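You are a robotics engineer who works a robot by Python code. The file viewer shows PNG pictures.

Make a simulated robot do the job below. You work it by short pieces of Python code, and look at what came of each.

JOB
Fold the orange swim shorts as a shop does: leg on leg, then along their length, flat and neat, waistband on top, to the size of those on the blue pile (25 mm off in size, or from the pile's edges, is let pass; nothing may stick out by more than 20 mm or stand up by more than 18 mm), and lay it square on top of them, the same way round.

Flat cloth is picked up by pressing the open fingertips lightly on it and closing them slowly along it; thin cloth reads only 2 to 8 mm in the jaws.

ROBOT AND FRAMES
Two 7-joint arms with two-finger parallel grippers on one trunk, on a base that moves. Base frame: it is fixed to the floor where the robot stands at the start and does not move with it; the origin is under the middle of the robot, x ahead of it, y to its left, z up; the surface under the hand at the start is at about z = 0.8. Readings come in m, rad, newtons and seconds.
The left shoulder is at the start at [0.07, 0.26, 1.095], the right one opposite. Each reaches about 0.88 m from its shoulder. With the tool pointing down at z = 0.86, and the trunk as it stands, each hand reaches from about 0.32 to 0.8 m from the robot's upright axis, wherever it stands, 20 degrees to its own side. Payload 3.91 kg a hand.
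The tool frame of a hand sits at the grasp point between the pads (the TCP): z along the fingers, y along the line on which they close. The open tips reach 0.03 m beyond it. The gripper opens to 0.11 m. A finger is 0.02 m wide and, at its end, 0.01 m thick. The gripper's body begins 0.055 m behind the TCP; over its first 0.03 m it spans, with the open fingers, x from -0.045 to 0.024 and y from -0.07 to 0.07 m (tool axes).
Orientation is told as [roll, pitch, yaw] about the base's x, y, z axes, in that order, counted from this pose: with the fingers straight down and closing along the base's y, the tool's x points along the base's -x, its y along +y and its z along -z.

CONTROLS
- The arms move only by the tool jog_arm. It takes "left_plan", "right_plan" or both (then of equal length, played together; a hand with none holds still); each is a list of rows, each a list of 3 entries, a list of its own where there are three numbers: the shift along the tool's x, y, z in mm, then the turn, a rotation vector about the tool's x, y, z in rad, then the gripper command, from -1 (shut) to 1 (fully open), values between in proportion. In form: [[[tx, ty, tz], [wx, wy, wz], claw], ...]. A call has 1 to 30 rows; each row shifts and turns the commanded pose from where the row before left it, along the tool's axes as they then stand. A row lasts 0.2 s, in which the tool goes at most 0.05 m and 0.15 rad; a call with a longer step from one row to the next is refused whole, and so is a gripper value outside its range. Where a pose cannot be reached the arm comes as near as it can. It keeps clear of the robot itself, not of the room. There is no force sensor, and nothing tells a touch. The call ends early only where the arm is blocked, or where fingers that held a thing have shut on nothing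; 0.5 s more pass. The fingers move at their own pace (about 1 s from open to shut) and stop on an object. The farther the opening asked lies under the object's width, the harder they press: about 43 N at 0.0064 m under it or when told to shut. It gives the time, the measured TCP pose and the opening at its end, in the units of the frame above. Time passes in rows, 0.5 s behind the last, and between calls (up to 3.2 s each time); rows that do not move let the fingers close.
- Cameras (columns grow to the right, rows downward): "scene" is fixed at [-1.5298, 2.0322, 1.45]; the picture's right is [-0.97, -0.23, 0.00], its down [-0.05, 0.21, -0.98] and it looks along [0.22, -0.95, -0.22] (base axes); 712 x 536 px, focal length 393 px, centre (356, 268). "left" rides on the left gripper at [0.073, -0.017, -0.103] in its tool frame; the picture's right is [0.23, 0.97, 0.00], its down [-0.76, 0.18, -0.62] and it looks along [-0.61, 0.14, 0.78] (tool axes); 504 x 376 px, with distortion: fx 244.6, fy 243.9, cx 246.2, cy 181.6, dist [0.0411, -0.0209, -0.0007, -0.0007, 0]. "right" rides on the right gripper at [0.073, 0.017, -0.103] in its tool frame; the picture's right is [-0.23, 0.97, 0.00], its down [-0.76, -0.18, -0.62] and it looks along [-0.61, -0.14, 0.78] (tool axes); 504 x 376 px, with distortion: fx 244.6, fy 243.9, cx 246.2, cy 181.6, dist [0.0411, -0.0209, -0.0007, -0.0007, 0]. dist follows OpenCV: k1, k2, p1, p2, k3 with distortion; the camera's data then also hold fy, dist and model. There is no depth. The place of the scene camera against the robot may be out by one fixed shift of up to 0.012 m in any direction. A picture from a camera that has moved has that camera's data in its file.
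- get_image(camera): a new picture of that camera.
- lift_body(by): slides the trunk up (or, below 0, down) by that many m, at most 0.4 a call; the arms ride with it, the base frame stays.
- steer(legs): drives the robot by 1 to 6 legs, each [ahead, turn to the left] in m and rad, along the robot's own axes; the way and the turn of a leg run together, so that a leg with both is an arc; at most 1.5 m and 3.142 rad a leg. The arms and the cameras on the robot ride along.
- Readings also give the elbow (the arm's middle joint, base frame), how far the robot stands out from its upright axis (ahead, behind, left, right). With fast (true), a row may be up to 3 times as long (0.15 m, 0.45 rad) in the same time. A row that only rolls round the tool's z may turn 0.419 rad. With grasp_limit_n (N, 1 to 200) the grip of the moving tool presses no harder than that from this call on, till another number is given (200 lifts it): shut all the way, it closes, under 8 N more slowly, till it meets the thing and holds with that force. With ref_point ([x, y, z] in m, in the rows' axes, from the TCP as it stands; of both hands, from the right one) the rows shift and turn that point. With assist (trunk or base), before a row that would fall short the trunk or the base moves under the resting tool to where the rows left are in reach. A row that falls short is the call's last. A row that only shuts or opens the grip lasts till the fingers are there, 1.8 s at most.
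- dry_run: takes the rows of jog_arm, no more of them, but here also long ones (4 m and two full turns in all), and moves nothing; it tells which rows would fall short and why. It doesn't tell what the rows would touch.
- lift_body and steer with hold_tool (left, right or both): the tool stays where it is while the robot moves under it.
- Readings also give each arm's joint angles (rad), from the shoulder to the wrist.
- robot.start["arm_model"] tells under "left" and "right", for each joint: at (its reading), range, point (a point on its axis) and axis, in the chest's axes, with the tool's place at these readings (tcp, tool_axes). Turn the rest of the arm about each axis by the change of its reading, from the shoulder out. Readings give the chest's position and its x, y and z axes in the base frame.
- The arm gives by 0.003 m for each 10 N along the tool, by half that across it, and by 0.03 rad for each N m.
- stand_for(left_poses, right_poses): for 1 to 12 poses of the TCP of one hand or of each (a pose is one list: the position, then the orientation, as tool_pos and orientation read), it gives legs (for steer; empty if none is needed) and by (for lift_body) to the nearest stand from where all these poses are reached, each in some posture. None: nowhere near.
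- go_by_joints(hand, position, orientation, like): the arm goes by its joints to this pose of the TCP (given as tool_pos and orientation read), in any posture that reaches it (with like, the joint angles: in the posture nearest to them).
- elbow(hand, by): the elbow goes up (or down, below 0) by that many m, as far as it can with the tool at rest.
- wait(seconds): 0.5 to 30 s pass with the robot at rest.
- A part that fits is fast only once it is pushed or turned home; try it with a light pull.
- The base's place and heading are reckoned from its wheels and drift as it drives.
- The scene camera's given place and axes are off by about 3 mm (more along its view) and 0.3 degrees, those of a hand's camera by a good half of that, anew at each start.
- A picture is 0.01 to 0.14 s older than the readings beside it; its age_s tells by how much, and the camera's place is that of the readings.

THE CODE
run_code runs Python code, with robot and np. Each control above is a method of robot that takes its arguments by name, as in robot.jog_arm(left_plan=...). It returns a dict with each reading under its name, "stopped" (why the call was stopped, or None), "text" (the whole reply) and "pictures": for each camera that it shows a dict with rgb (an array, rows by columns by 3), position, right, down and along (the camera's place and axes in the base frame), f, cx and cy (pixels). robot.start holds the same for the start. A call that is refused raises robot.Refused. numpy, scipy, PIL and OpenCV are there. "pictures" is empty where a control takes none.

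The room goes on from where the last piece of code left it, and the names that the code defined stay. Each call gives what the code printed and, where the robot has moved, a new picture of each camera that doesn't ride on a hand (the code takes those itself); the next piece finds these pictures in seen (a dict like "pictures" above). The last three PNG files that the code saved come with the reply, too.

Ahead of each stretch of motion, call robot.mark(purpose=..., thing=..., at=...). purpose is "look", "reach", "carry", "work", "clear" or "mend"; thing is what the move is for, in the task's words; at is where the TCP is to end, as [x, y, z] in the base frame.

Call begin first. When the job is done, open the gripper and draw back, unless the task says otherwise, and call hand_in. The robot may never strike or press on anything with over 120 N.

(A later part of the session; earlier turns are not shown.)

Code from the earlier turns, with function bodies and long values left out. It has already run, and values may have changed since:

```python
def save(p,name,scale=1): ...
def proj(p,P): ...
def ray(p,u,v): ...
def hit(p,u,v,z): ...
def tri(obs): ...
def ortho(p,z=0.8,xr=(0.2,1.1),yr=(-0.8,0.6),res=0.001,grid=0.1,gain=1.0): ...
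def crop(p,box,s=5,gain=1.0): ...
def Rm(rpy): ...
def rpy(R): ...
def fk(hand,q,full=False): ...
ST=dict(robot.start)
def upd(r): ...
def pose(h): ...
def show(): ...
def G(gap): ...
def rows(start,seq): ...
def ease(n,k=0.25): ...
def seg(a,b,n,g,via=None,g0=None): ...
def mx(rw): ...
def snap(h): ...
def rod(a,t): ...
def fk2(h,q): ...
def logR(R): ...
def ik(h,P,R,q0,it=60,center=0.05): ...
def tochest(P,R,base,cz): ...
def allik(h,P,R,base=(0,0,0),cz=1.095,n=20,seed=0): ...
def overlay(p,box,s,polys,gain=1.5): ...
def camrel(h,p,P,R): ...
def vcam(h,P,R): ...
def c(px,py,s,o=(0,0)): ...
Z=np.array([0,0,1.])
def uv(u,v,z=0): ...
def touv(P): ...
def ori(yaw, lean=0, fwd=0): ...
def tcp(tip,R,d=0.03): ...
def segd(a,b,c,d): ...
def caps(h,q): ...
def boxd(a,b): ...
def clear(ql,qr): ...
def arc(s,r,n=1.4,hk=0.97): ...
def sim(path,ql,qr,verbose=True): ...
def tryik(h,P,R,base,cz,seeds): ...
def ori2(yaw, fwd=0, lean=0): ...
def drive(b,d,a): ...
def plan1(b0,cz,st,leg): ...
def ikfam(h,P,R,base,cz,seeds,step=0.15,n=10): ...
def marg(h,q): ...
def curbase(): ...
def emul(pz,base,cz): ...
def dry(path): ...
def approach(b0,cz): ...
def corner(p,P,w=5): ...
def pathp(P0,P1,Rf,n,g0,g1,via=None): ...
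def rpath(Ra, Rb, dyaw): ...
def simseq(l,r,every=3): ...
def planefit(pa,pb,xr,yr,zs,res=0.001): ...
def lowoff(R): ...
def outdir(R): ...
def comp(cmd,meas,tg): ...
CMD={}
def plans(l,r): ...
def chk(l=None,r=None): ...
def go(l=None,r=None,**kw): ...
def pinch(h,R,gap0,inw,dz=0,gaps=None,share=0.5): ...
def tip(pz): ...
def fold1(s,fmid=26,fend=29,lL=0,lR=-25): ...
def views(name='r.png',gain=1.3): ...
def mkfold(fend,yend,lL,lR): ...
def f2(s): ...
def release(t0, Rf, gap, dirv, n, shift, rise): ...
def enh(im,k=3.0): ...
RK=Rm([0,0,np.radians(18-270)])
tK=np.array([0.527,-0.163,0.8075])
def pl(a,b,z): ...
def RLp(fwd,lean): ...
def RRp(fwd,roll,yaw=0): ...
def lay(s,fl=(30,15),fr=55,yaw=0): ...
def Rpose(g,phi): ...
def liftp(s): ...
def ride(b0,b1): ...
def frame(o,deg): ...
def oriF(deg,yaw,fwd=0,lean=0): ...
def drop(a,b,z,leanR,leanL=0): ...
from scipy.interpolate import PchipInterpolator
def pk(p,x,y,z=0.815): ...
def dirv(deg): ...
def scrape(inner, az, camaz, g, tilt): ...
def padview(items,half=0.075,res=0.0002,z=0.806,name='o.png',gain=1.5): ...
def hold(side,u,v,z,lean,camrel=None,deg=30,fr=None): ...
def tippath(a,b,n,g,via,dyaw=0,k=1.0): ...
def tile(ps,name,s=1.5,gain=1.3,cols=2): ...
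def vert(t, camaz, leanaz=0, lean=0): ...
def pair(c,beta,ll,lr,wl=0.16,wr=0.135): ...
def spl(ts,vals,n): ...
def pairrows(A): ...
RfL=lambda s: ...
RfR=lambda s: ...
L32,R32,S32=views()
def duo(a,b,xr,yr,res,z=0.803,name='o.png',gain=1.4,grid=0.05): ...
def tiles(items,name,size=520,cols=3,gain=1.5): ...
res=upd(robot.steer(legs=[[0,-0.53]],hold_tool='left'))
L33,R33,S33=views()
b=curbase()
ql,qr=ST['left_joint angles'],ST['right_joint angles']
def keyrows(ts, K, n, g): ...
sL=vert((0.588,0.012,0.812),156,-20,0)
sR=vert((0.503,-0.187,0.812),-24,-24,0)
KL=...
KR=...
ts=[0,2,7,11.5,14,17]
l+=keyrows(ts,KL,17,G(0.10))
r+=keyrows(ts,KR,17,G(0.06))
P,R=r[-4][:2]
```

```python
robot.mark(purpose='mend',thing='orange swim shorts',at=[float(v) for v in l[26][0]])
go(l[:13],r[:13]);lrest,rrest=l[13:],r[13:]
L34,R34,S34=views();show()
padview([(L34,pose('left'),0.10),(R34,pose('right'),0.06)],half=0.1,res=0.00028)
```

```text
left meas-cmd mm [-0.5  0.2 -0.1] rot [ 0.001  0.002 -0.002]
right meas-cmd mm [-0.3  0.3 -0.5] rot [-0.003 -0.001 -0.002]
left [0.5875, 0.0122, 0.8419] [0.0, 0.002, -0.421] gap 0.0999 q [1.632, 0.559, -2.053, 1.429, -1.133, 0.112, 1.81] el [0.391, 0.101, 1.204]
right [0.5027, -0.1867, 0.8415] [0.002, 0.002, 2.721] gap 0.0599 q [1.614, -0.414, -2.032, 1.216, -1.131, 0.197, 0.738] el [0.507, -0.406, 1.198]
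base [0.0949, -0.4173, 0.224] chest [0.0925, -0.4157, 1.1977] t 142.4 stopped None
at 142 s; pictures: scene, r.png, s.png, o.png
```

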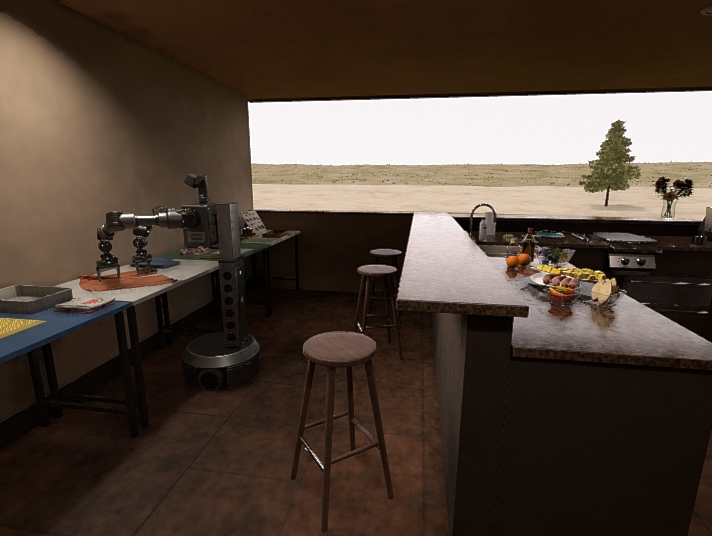

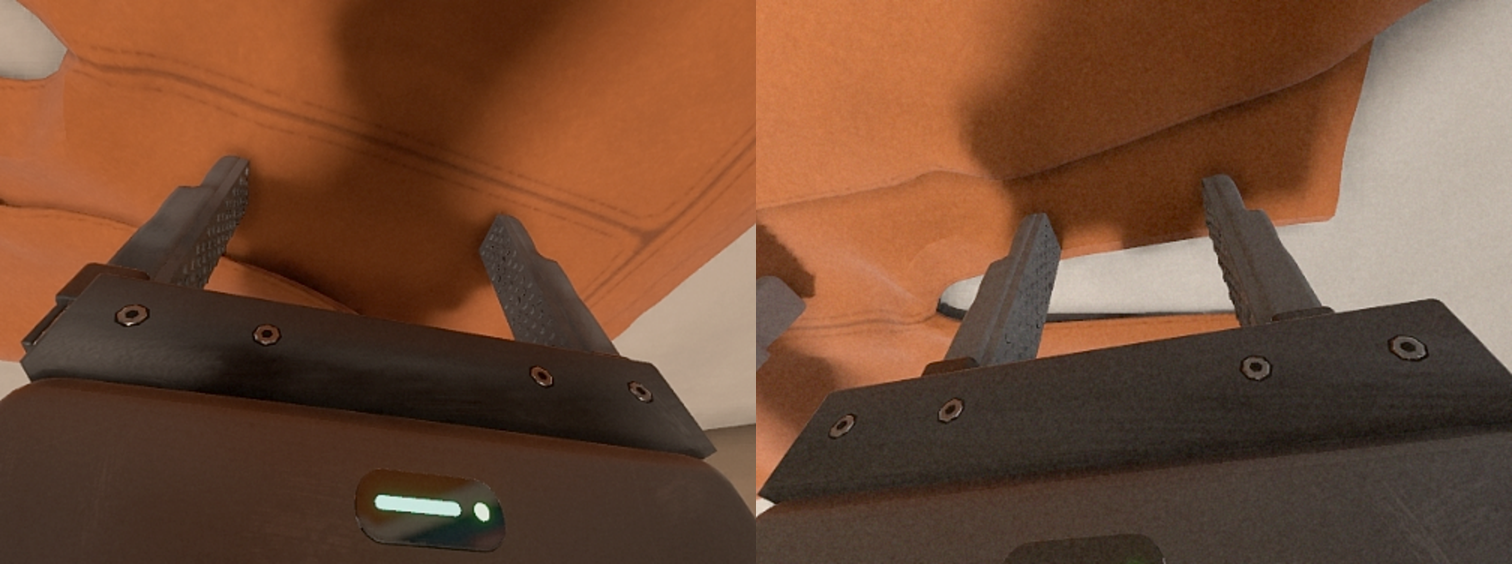

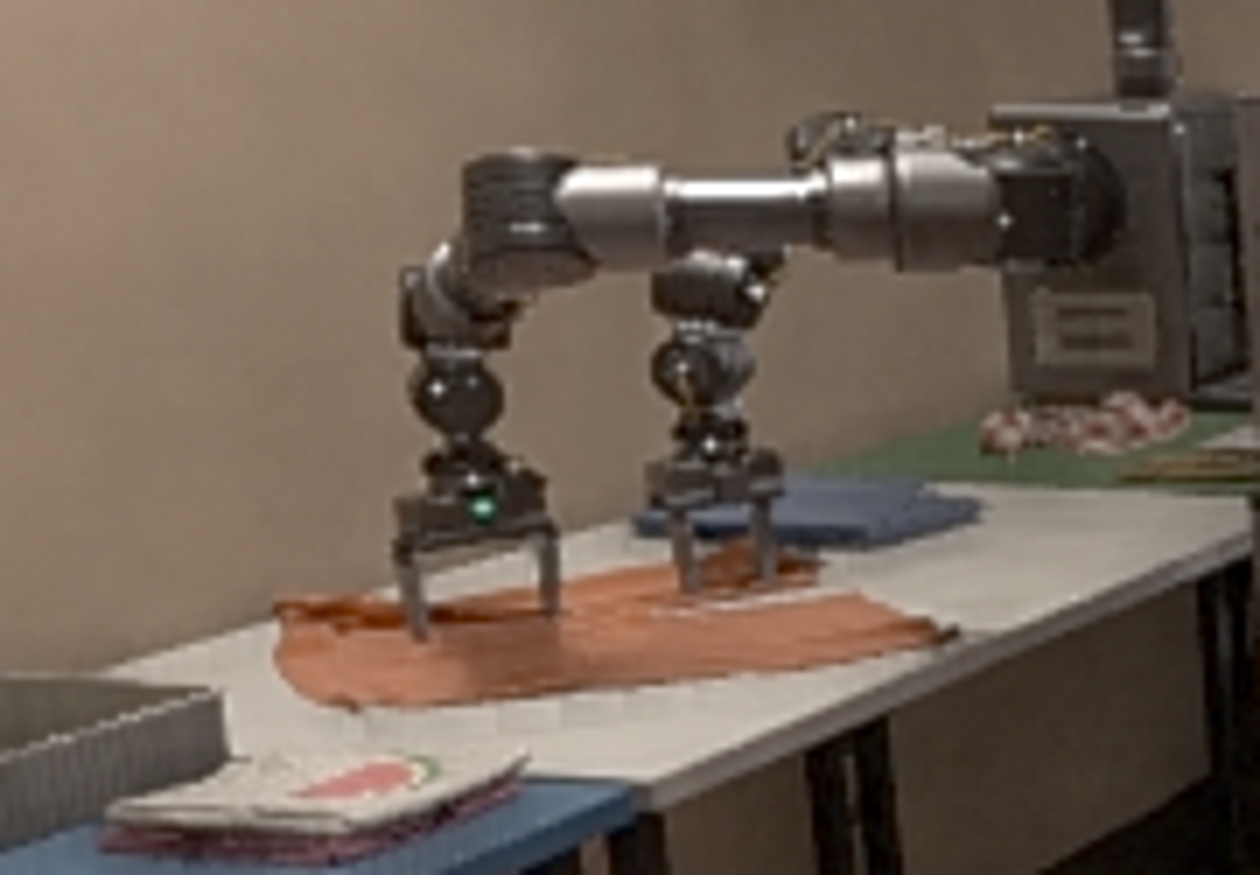

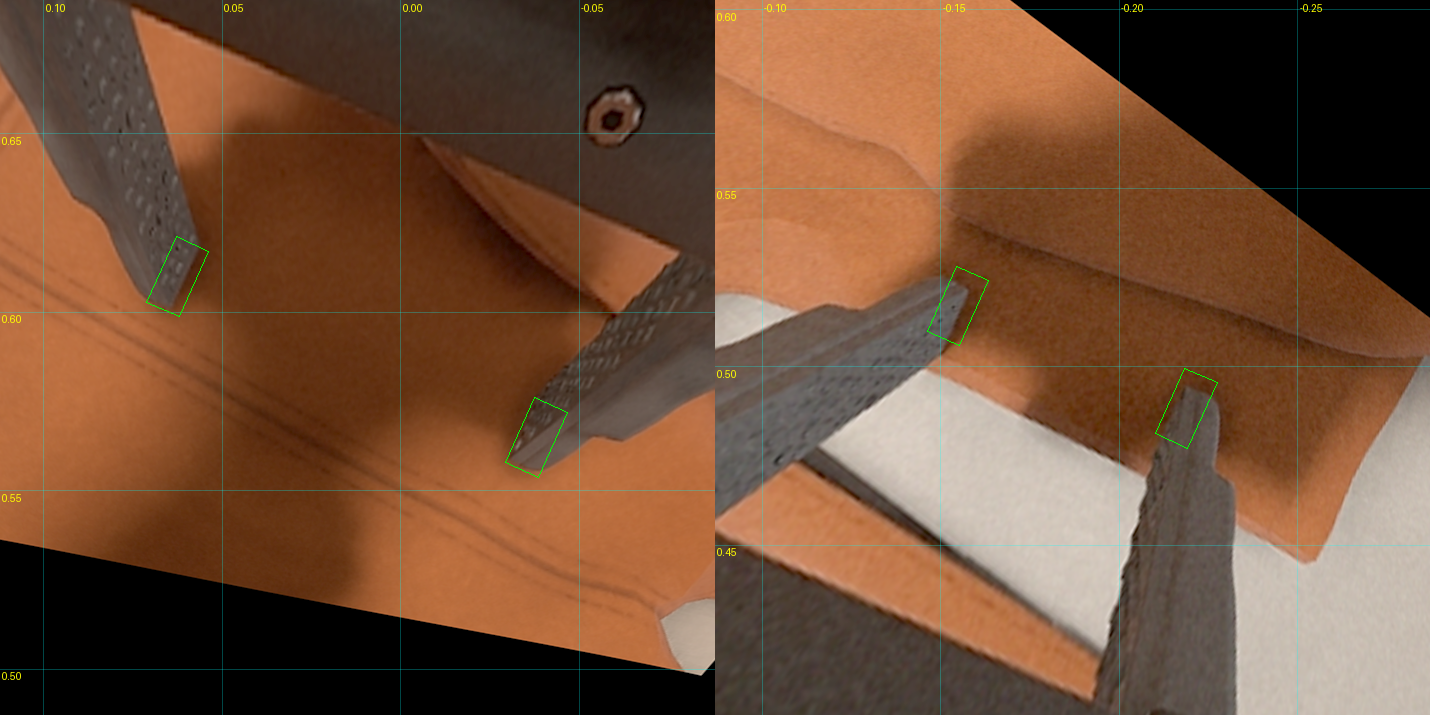

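```python
go(lrest,rrest)
L35,R35,S35=views();show()
duo(L35,R35,(0.45,0.95),(-0.45,0.2),0.0008)
```

```text
left meas-cmd mm [-0.464 -0.816 -0.091] rot [-0.001  0.002  0.001]
right meas-cmd mm [-0.058 -0.5    0.011] rot [ 0.001  0.003 -0.004]
left [0.7863, -0.1021, 0.8881] [0.005, -0.347, -0.087] gap 0.0999 q [1.574, 0.12, -1.937, 0.764, -0.99, 0.122, 2.002] el [0.469, -0.046, 1.187]
right [0.7337, -0.2945, 0.8887] [0.0, 0.293, 2.789] gap 0.0599 q [1.66, -0.232, -2.133, 0.873, -1.208, 0.143, 0.161] el [0.547, -0.464, 1.213]
base [0.0949, -0.4173, 0.224] chest [0.093, -0.4156, 1.1966] t 146.8 stopped None
at 147 s; pictures: scene, r.png, s.png, o.png
```

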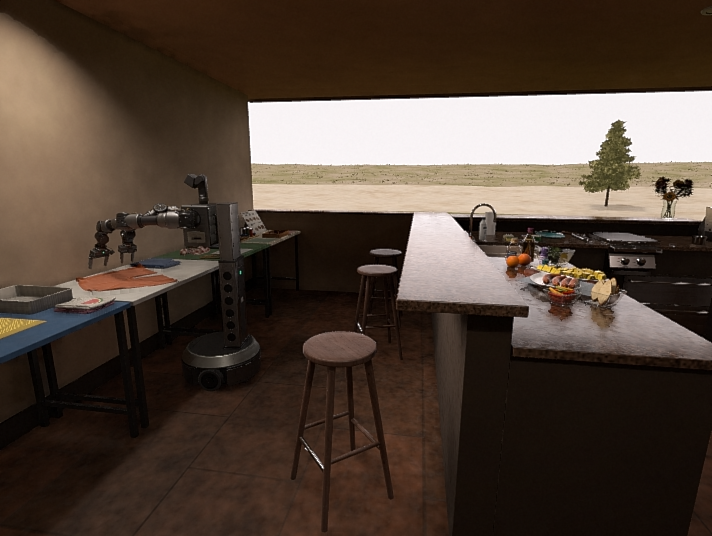

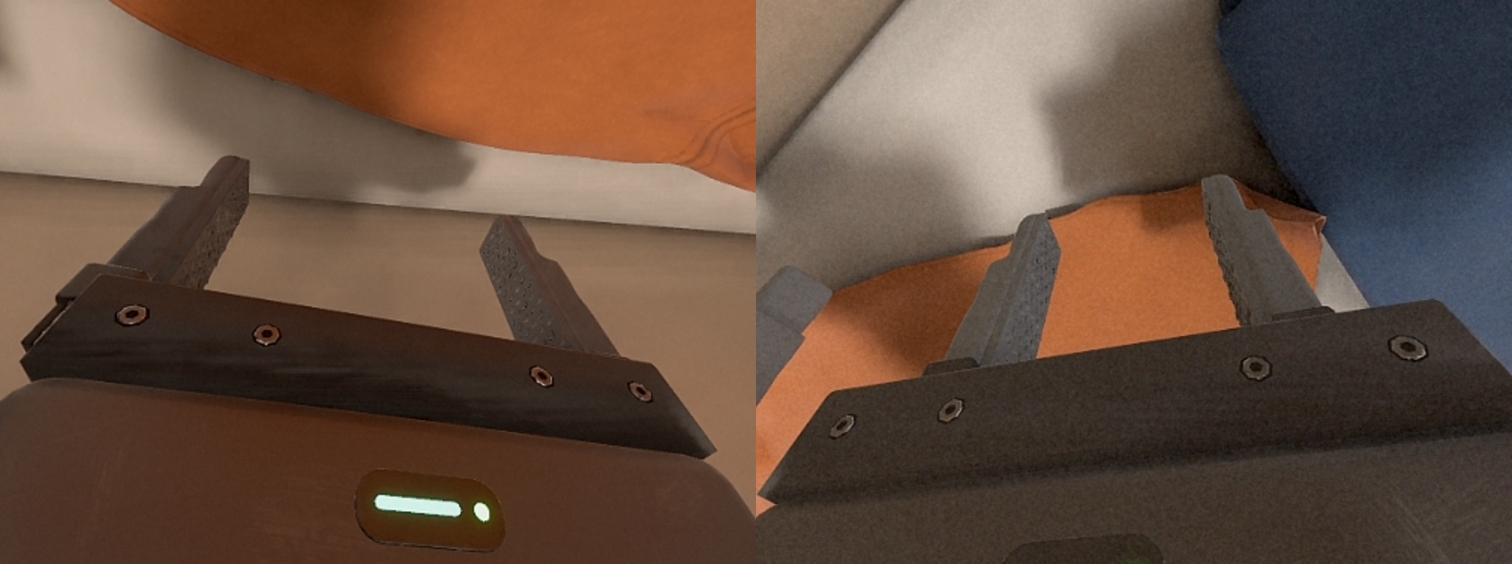

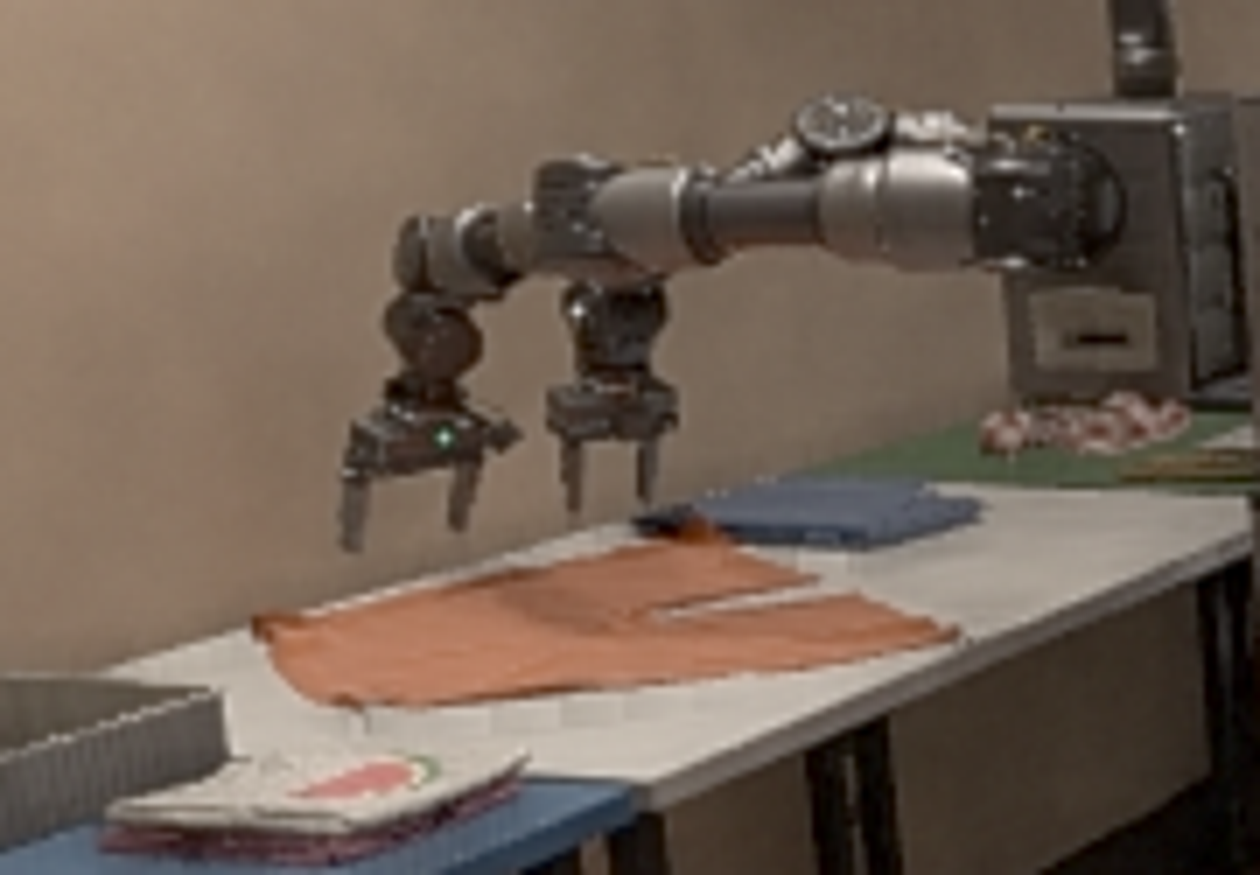

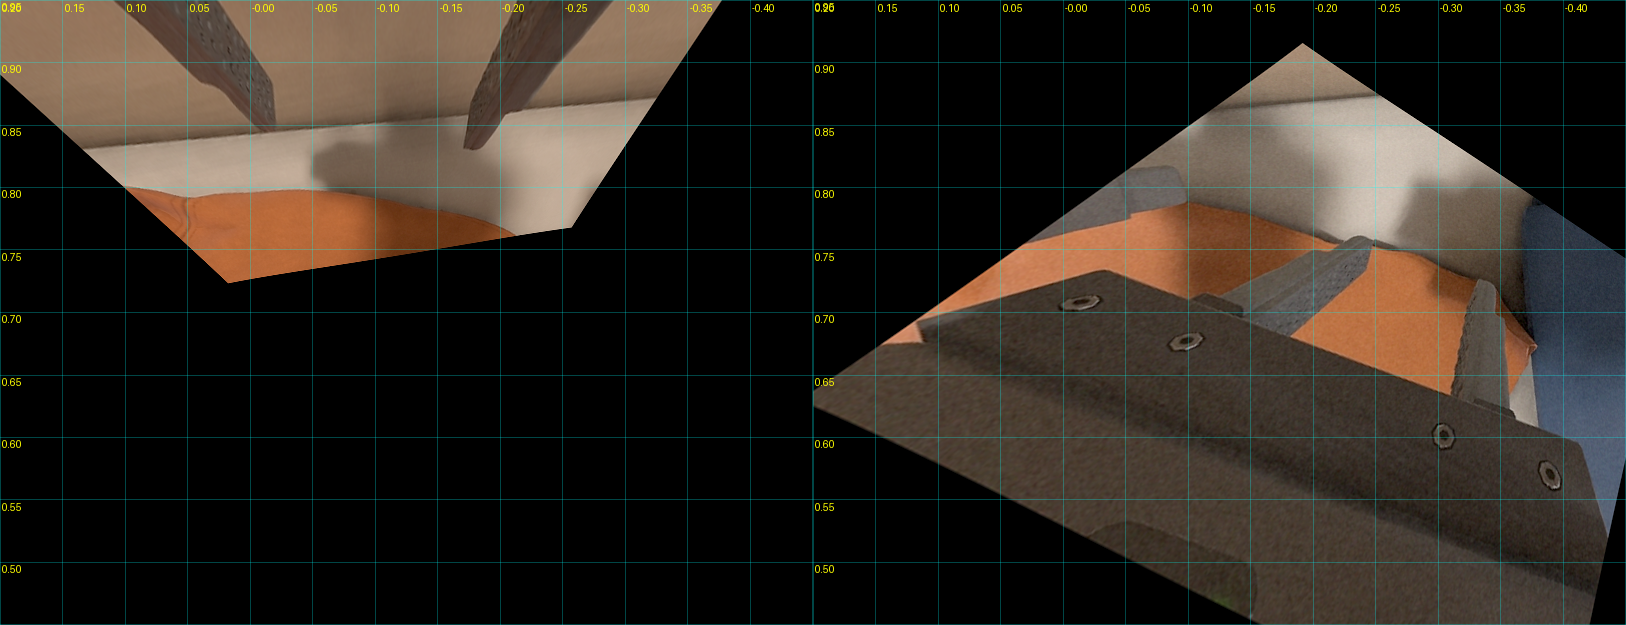

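```python
hl=vert((0.735,0.075,0.885),95,10,20);hr=vert((0.445,-0.20,0.90),-118,60,0)
l=tippath(CMD['left'],hl,14,G(0.065),np.array([0.745,-0.03,0.91]),dyaw=np.radians(-80))
r=tippath(CMD['right'],hr,14,G(0.095),np.array([0.58,-0.28,0.93]),dyaw=np.radians(-98))
print(mx(rows(CMD['left'],l)),mx(rows(CMD['right'],r)))
simseq(l,r,3)
print([round(float(max((P+R@np.array([a,b_,-0.06]))[0] for a in(-0.045,0.024) for b_ in(-0.07,0.07))),3) for P,R,g in l])
if max(mx(rows(CMD['right'],r))[1],mx(rows(CMD['left'],l))[1])>0.15:
    l=tippath(CMD['left'],hl,16,G(0.065),np.array([0.745,-0.03,0.91]),dyaw=np.radians(-80))
    r=tippath(CMD['right'],hr,16,G(0.095),np.array([0.58,-0.28,0.93]),dyaw=np.radians(-98))
if chk(l,r):
    robot.mark(purpose='reach',thing='orange swim shorts',at=[float(v) for v in hl[0]])
    go(l,r)
L36,R36,S36=views();show()
crop(L36,(200,0,480,200),5,1.5).save('a.png')
```

```text
(np.float64(17.23207300355938), np.float64(0.11871161232162589)) (np.float64(27.403432887140255), np.float64(0.1443225755036266))
 0 L 0.000 0.00 [ 1.52  0.14 -1.71  0.71 -1.11 -0.02  1.81] R 0.000 0.00 [ 1.63 -0.23 -2.02  0.85 -1.3   0.06  0.16] arm 0.038 chest 0.234
 3 L 0.000 0.00 [ 1.58  0.2  -1.77  0.74 -1.17  0.08  1.49] R 0.000 0.00 [ 1.76 -0.27 -2.1   1.08 -1.3   0.27  0.77] arm 0.074 chest 0.225
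 6 L 0.000 0.00 [ 1.62  0.27 -1.85  0.81 -1.19  0.12  1.16] R 0.000 0.00 [ 1.85 -0.29 -2.06  1.28 -1.25  0.39  1.41] arm 0.120 chest 0.217
 9 L 0.000 0.00 [ 1.63  0.38 -1.85  0.92 -1.17  0.06  0.79] R 0.000 0.00 [ 1.85 -0.31 -1.95  1.45 -1.21  0.36  2.03] arm 0.157 chest 0.213
12 L 0.000 0.00 [ 1.6   0.5  -1.78  0.99 -1.11 -0.03  0.41] R 0.000 0.00 [ 1.8  -0.36 -1.84  1.53 -1.24  0.23  2.56] arm 0.148 chest 0.163
13 L 0.000 0.00 [ 1.57  0.52 -1.73  0.99 -1.12 -0.06  0.34] R 0.000 0.00 [ 1.79 -0.37 -1.82  1.53 -1.25  0.21  2.63] arm 0.146 chest 0.154
[0.815, 0.816, 0.817, 0.818, 0.817, 0.816, 0.813, 0.809, 0.805, 0.799, 0.792, 0.784, 0.777, 0.774]
every row is in reach
left meas-cmd mm [-0.595 -0.518  0.309] rot [0.003 0.001 0.001]
right meas-cmd mm [-0.2  0.2 -0.4] rot [-0.002  0.001  0.004]
left [0.7243, 0.0727, 0.9135] [0.347, 0.033, -1.477] gap 0.0651 q [1.745, 0.463, -2.204, 1.086, -0.853, 0.175, 0.606] el [0.41, 0.073, 1.239]
right [0.4448, -0.1998, 0.9296] [0.0, 0.002, 1.086] gap 0.0948 q [1.778, -0.368, -1.819, 1.531, -1.255, 0.206, 2.618] el [0.51, -0.419, 1.26]
base [0.0949, -0.4173, 0.224] chest [0.0931, -0.4156, 1.1967] t 150.2 stopped None
at 150 s; pictures: scene, r.png, s.png, a.png
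```

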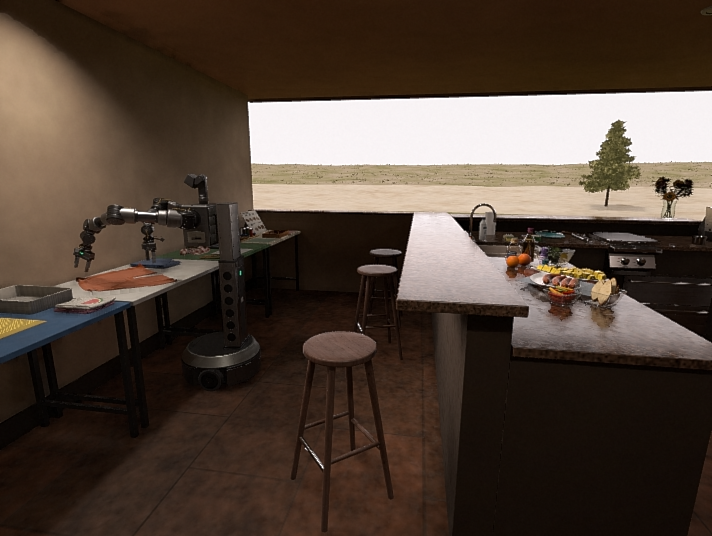

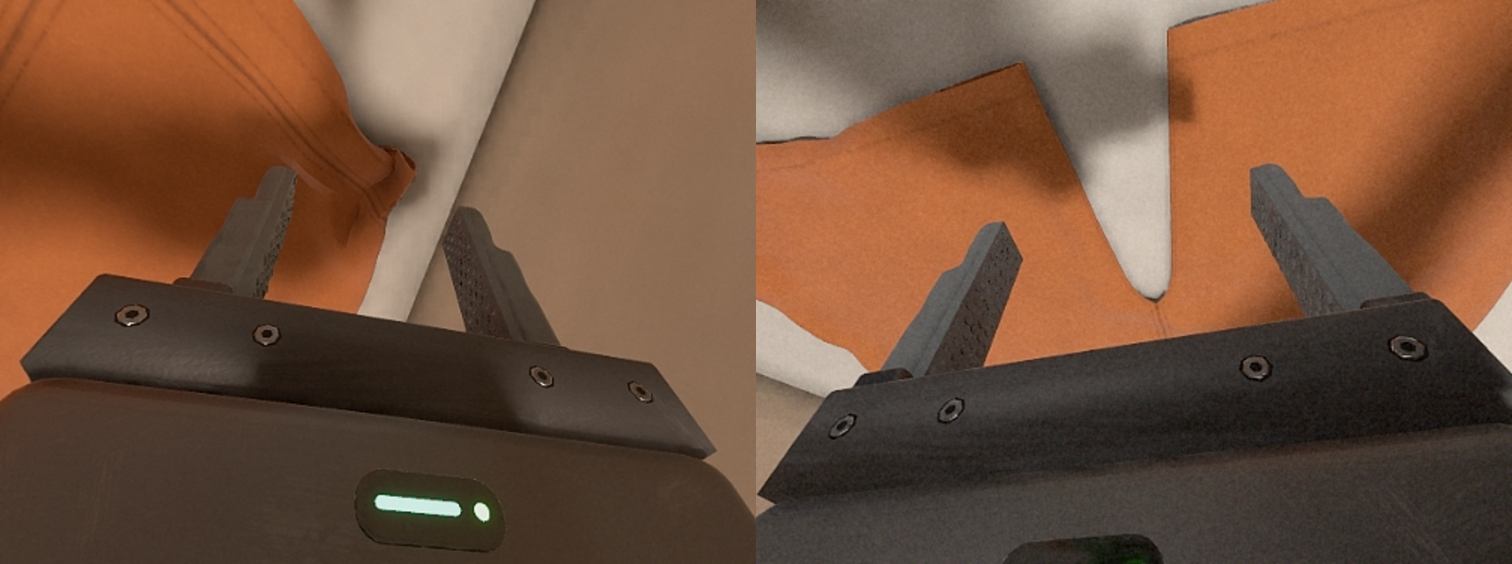

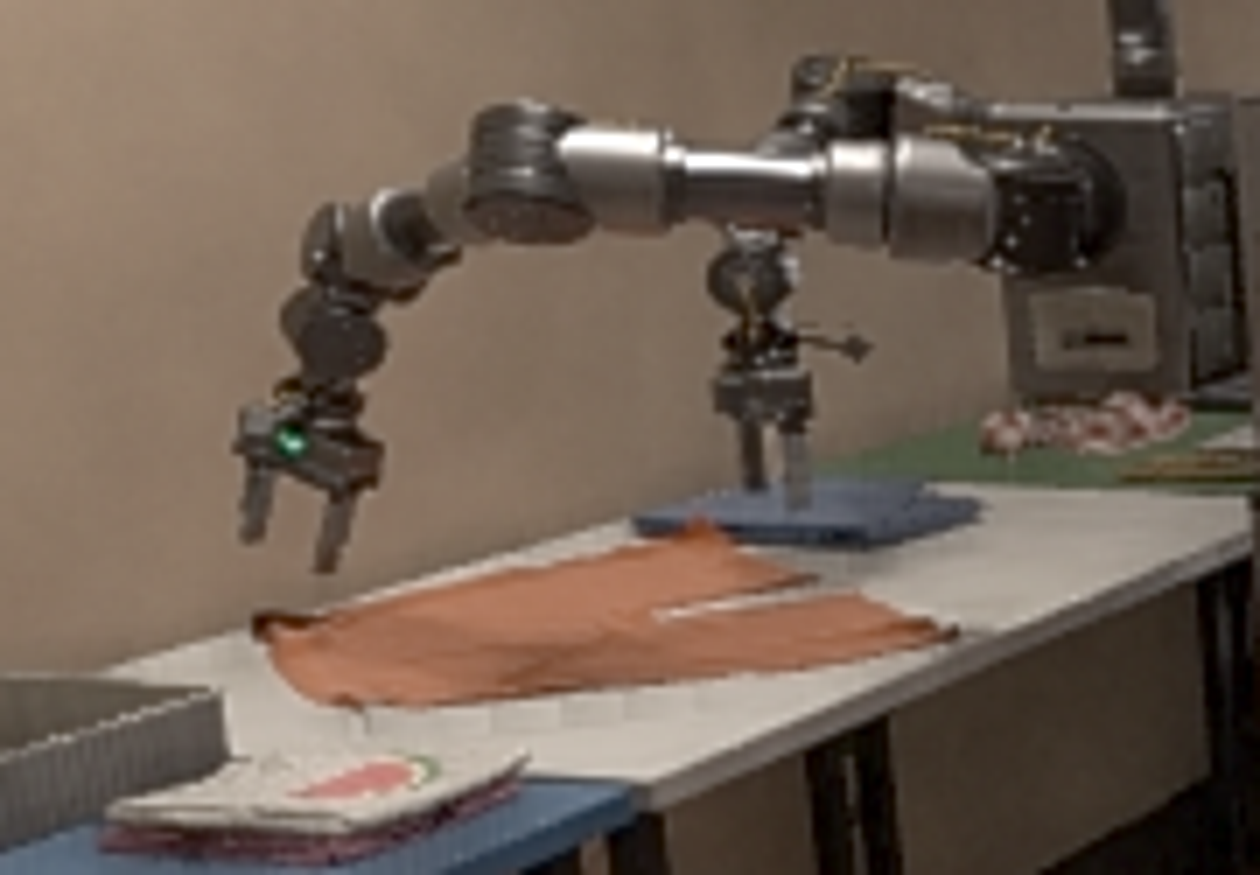

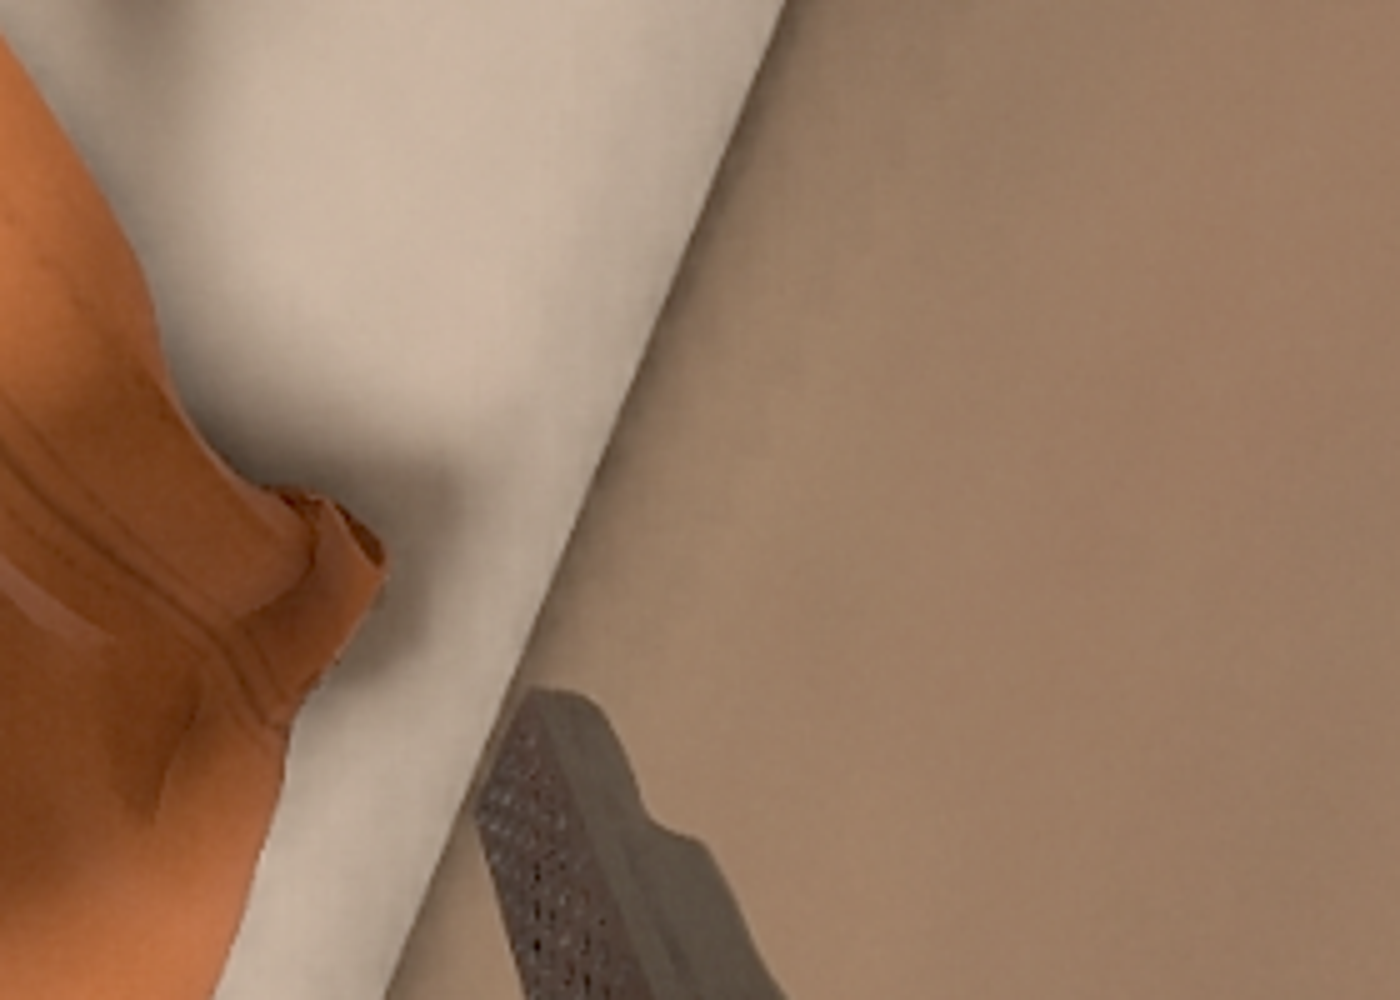

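```python
crop(L36,(215,70,305,175),12,1.9).save('a.png')
ortho(L36,0.803,(0.62,0.87),(-0.08,0.2),0.00025,0.025,1.7).save('o.png')
crop(S36,(70,272,100,292),36,1.6).save('b.png')
print(L36['position'])
for z in (0.80,0.81,0.82,0.83,0.84):
    X=hit(L36,277,113,z);print(z,X.round(3),proj(S36,X))
```

```text
[0.667 0.137 1.007]
0.8 [0.804 0.066 0.8  ] (array(73.191), array(283.681))
0.81 [0.797 0.07  0.81 ] (array(73.299), array(282.367))
0.82 [0.79  0.073 0.82 ] (array(73.407), array(281.047))
0.83 [0.784 0.076 0.83 ] (array(73.516), array(279.72))
0.84 [0.777 0.08  0.84 ] (array(73.626), array(278.385))
at 150 s; pictures: a.png, o.png, b.png
```

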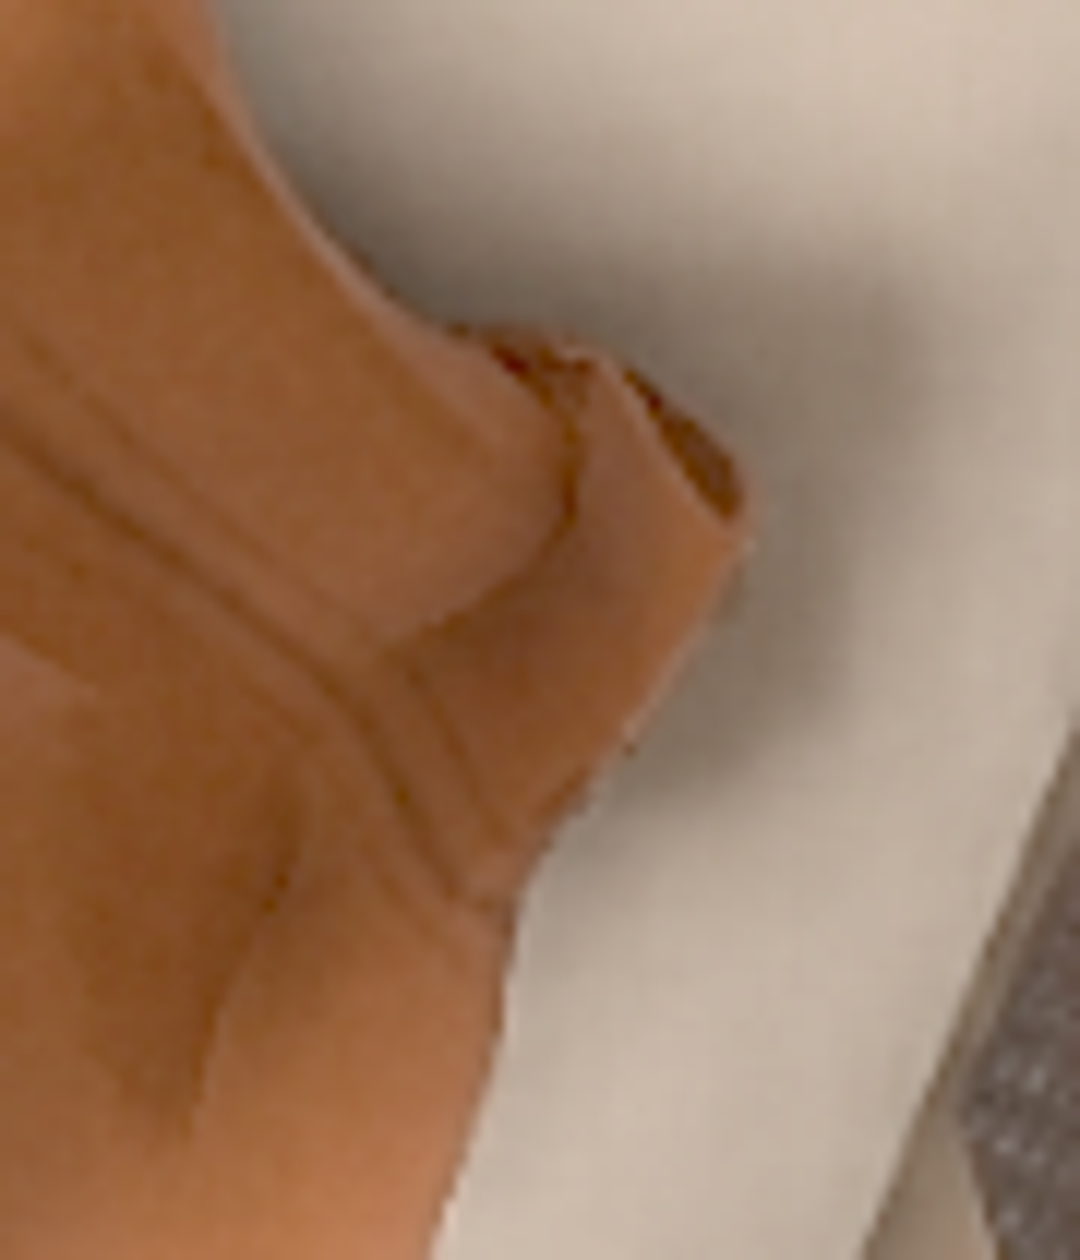

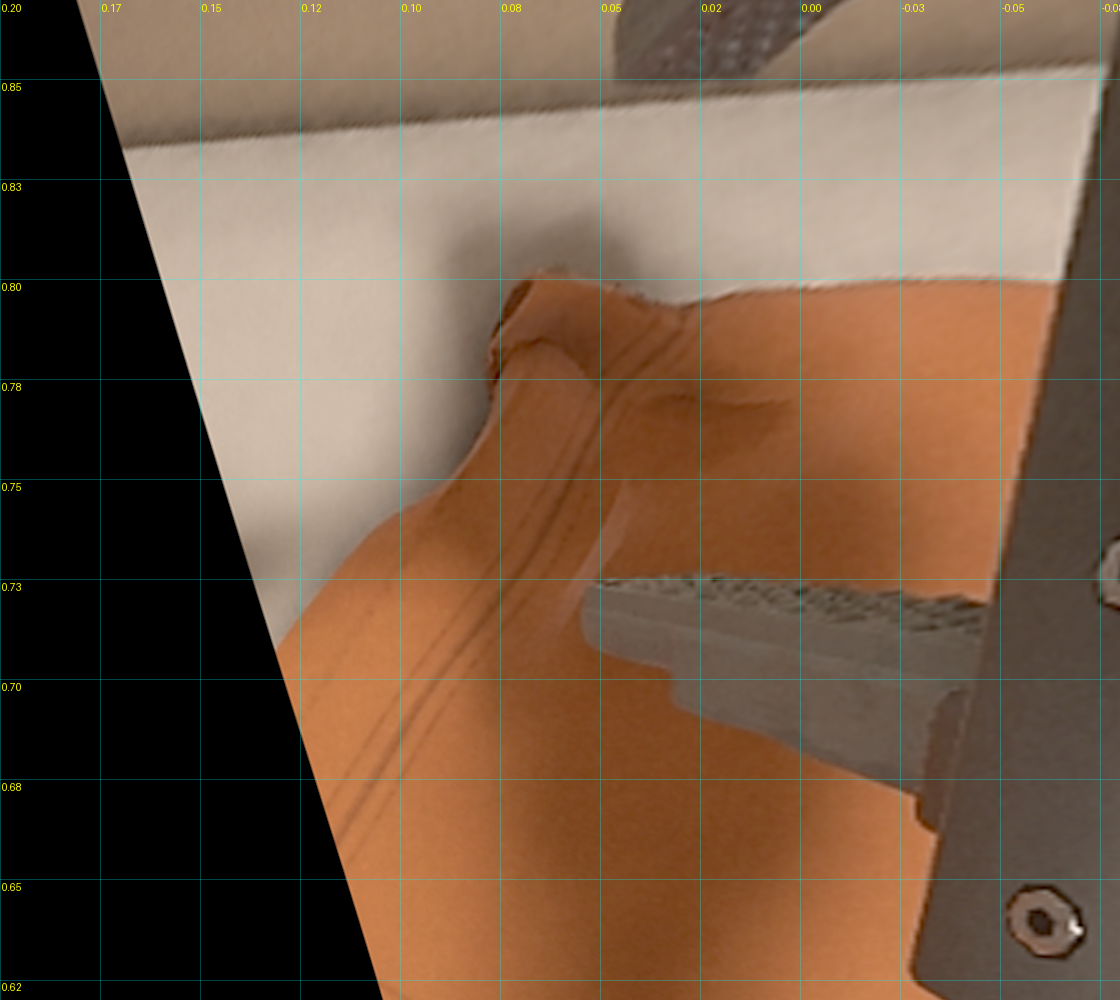

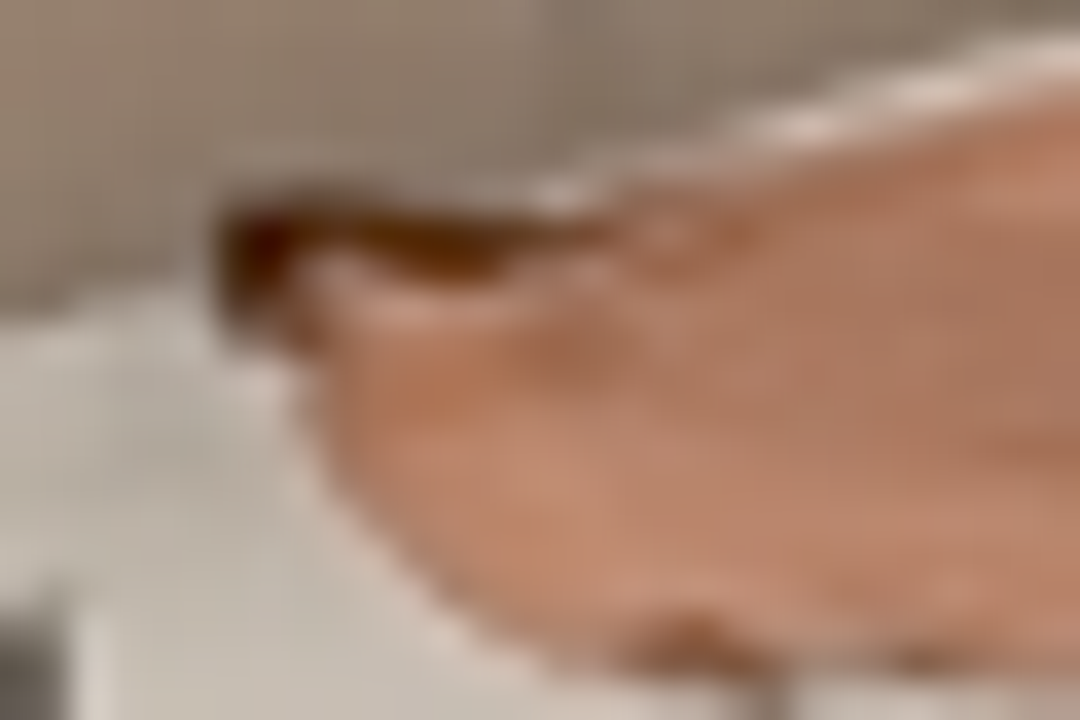

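```python
ortho(R36,0.805,(0.33,0.58),(-0.33,-0.03),0.00027,0.025,1.5).save('o.png')
s=1.5
pts={'Thc':(1022-756,63),'Bhc':(1168-756,29),'crotch':(1157-756,298),'Tin':(1080-756,180),'Bin':(1169-756,150)}
for k,(u,v) in pts.items():print(k,hit(R36,u/s,v/s,0.805).round(4))
for p,(u,v) in ((L32,(400/s,157/s)),(L33,(402/s,157/s)),(L34,(645/s,237/s))):print('seam/band',hit(p,u,v,0.803).round(4))
print('crotch L34',hit(L34,66/s,60/s,0.805).round(4))
```

```text
Thc [ 0.463 -0.265  0.805]
Bhc [ 0.394 -0.226  0.805]
crotch [ 0.513 -0.081  0.805]
Tin [ 0.487 -0.198  0.805]
Bin [ 0.43  -0.175  0.805]
seam/band [0.632 0.129 0.803]
seam/band [0.631 0.131 0.803]
seam/band [0.628 0.131 0.803]
crotch L34 [ 0.517 -0.076  0.805]
at 150 s; pictures: o.png
```

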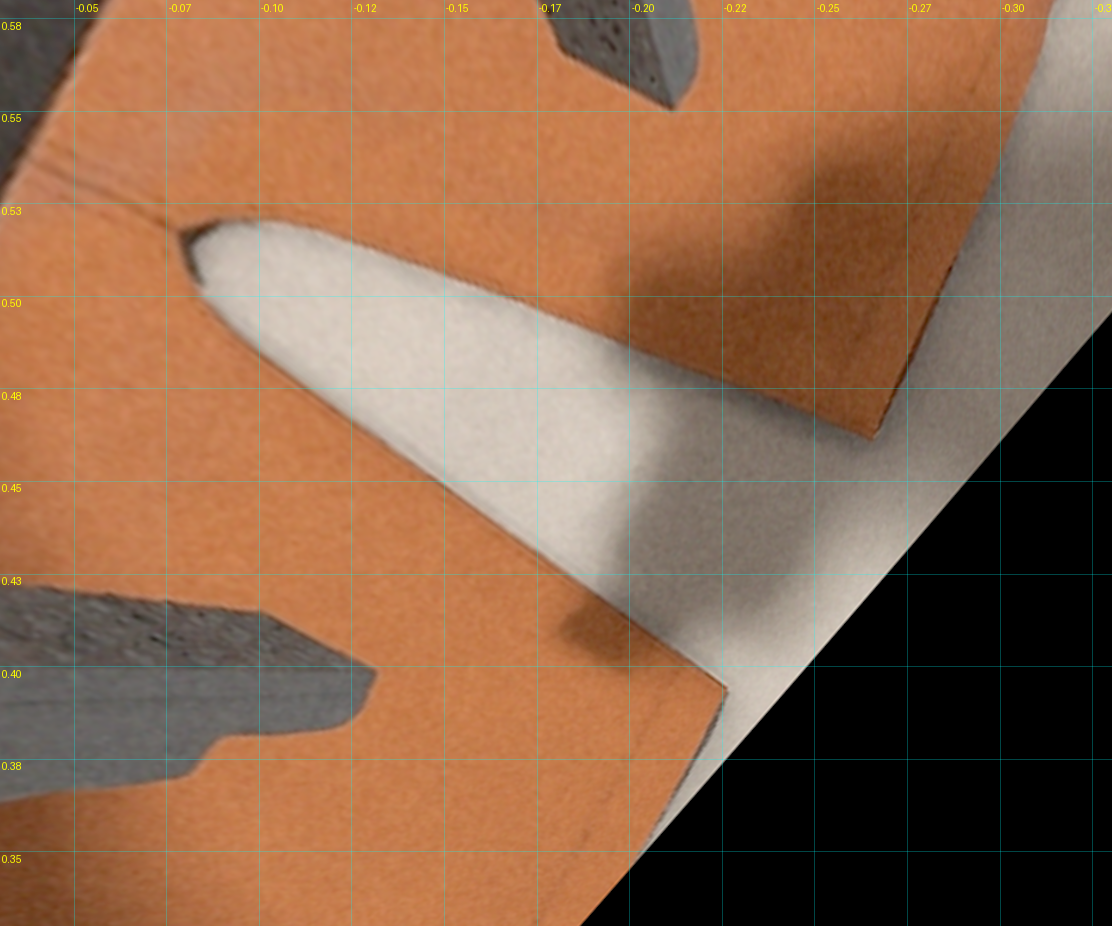

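```python
tLw=np.array([0.6385,0.1465,0.83]);tRh=np.array([0.452,-0.2013,0.83])
hl=vert(tLw,61);hr=vert(tRh,-119.5)
l=tippath(CMD['left'],hl,9,G(0.06),np.array([0.66,0.13,0.89]),dyaw=np.radians(-34))
r=tippath(CMD['right'],hr,9,1.0,None)
print(mx(rows(CMD['left'],l)),mx(rows(CMD['right'],r)))
if chk(l,r):
    robot.mark(purpose='reach',thing='orange swim shorts',at=[float(v) for v in hl[0]-0.03*Z])
    go(l,r)
L37,R37,S37=views();show()
padview([(L37,pose('left'),0.06),(R37,pose('right'),0.11)],half=0.09,res=0.00024,z=0.804)
```

```text
(np.float64(21.009752878127816), np.float64(0.0880138773148871)) (np.float64(8.995166424252528), np.float64(0.00335))
every row is in reach
left meas-cmd mm [-0.6 -1.   0.6] rot [-0.002  0.001  0.003]
right meas-cmd mm [-0.3 -0.1  0.6] rot [-0.003  0.001  0.002]
left [0.6379, 0.1455, 0.8606] [0.0, -0.002, -2.074] gap 0.0599 q [1.625, 0.457, -2.248, 0.764, -1.121, 0.492, -0.321] el [0.413, 0.073, 1.194]
right [0.4517, -0.2014, 0.8606] [0.0, 0.003, 1.058] gap 0.1099 q [1.649, -0.384, -1.932, 1.456, -1.192, 0.119, 2.587] el [0.513, -0.414, 1.21]
base [0.0949, -0.4173, 0.224] chest [0.0926, -0.4156, 1.194] t 152.6 stopped None
at 153 s; pictures: scene, r.png, s.png, o.png
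```

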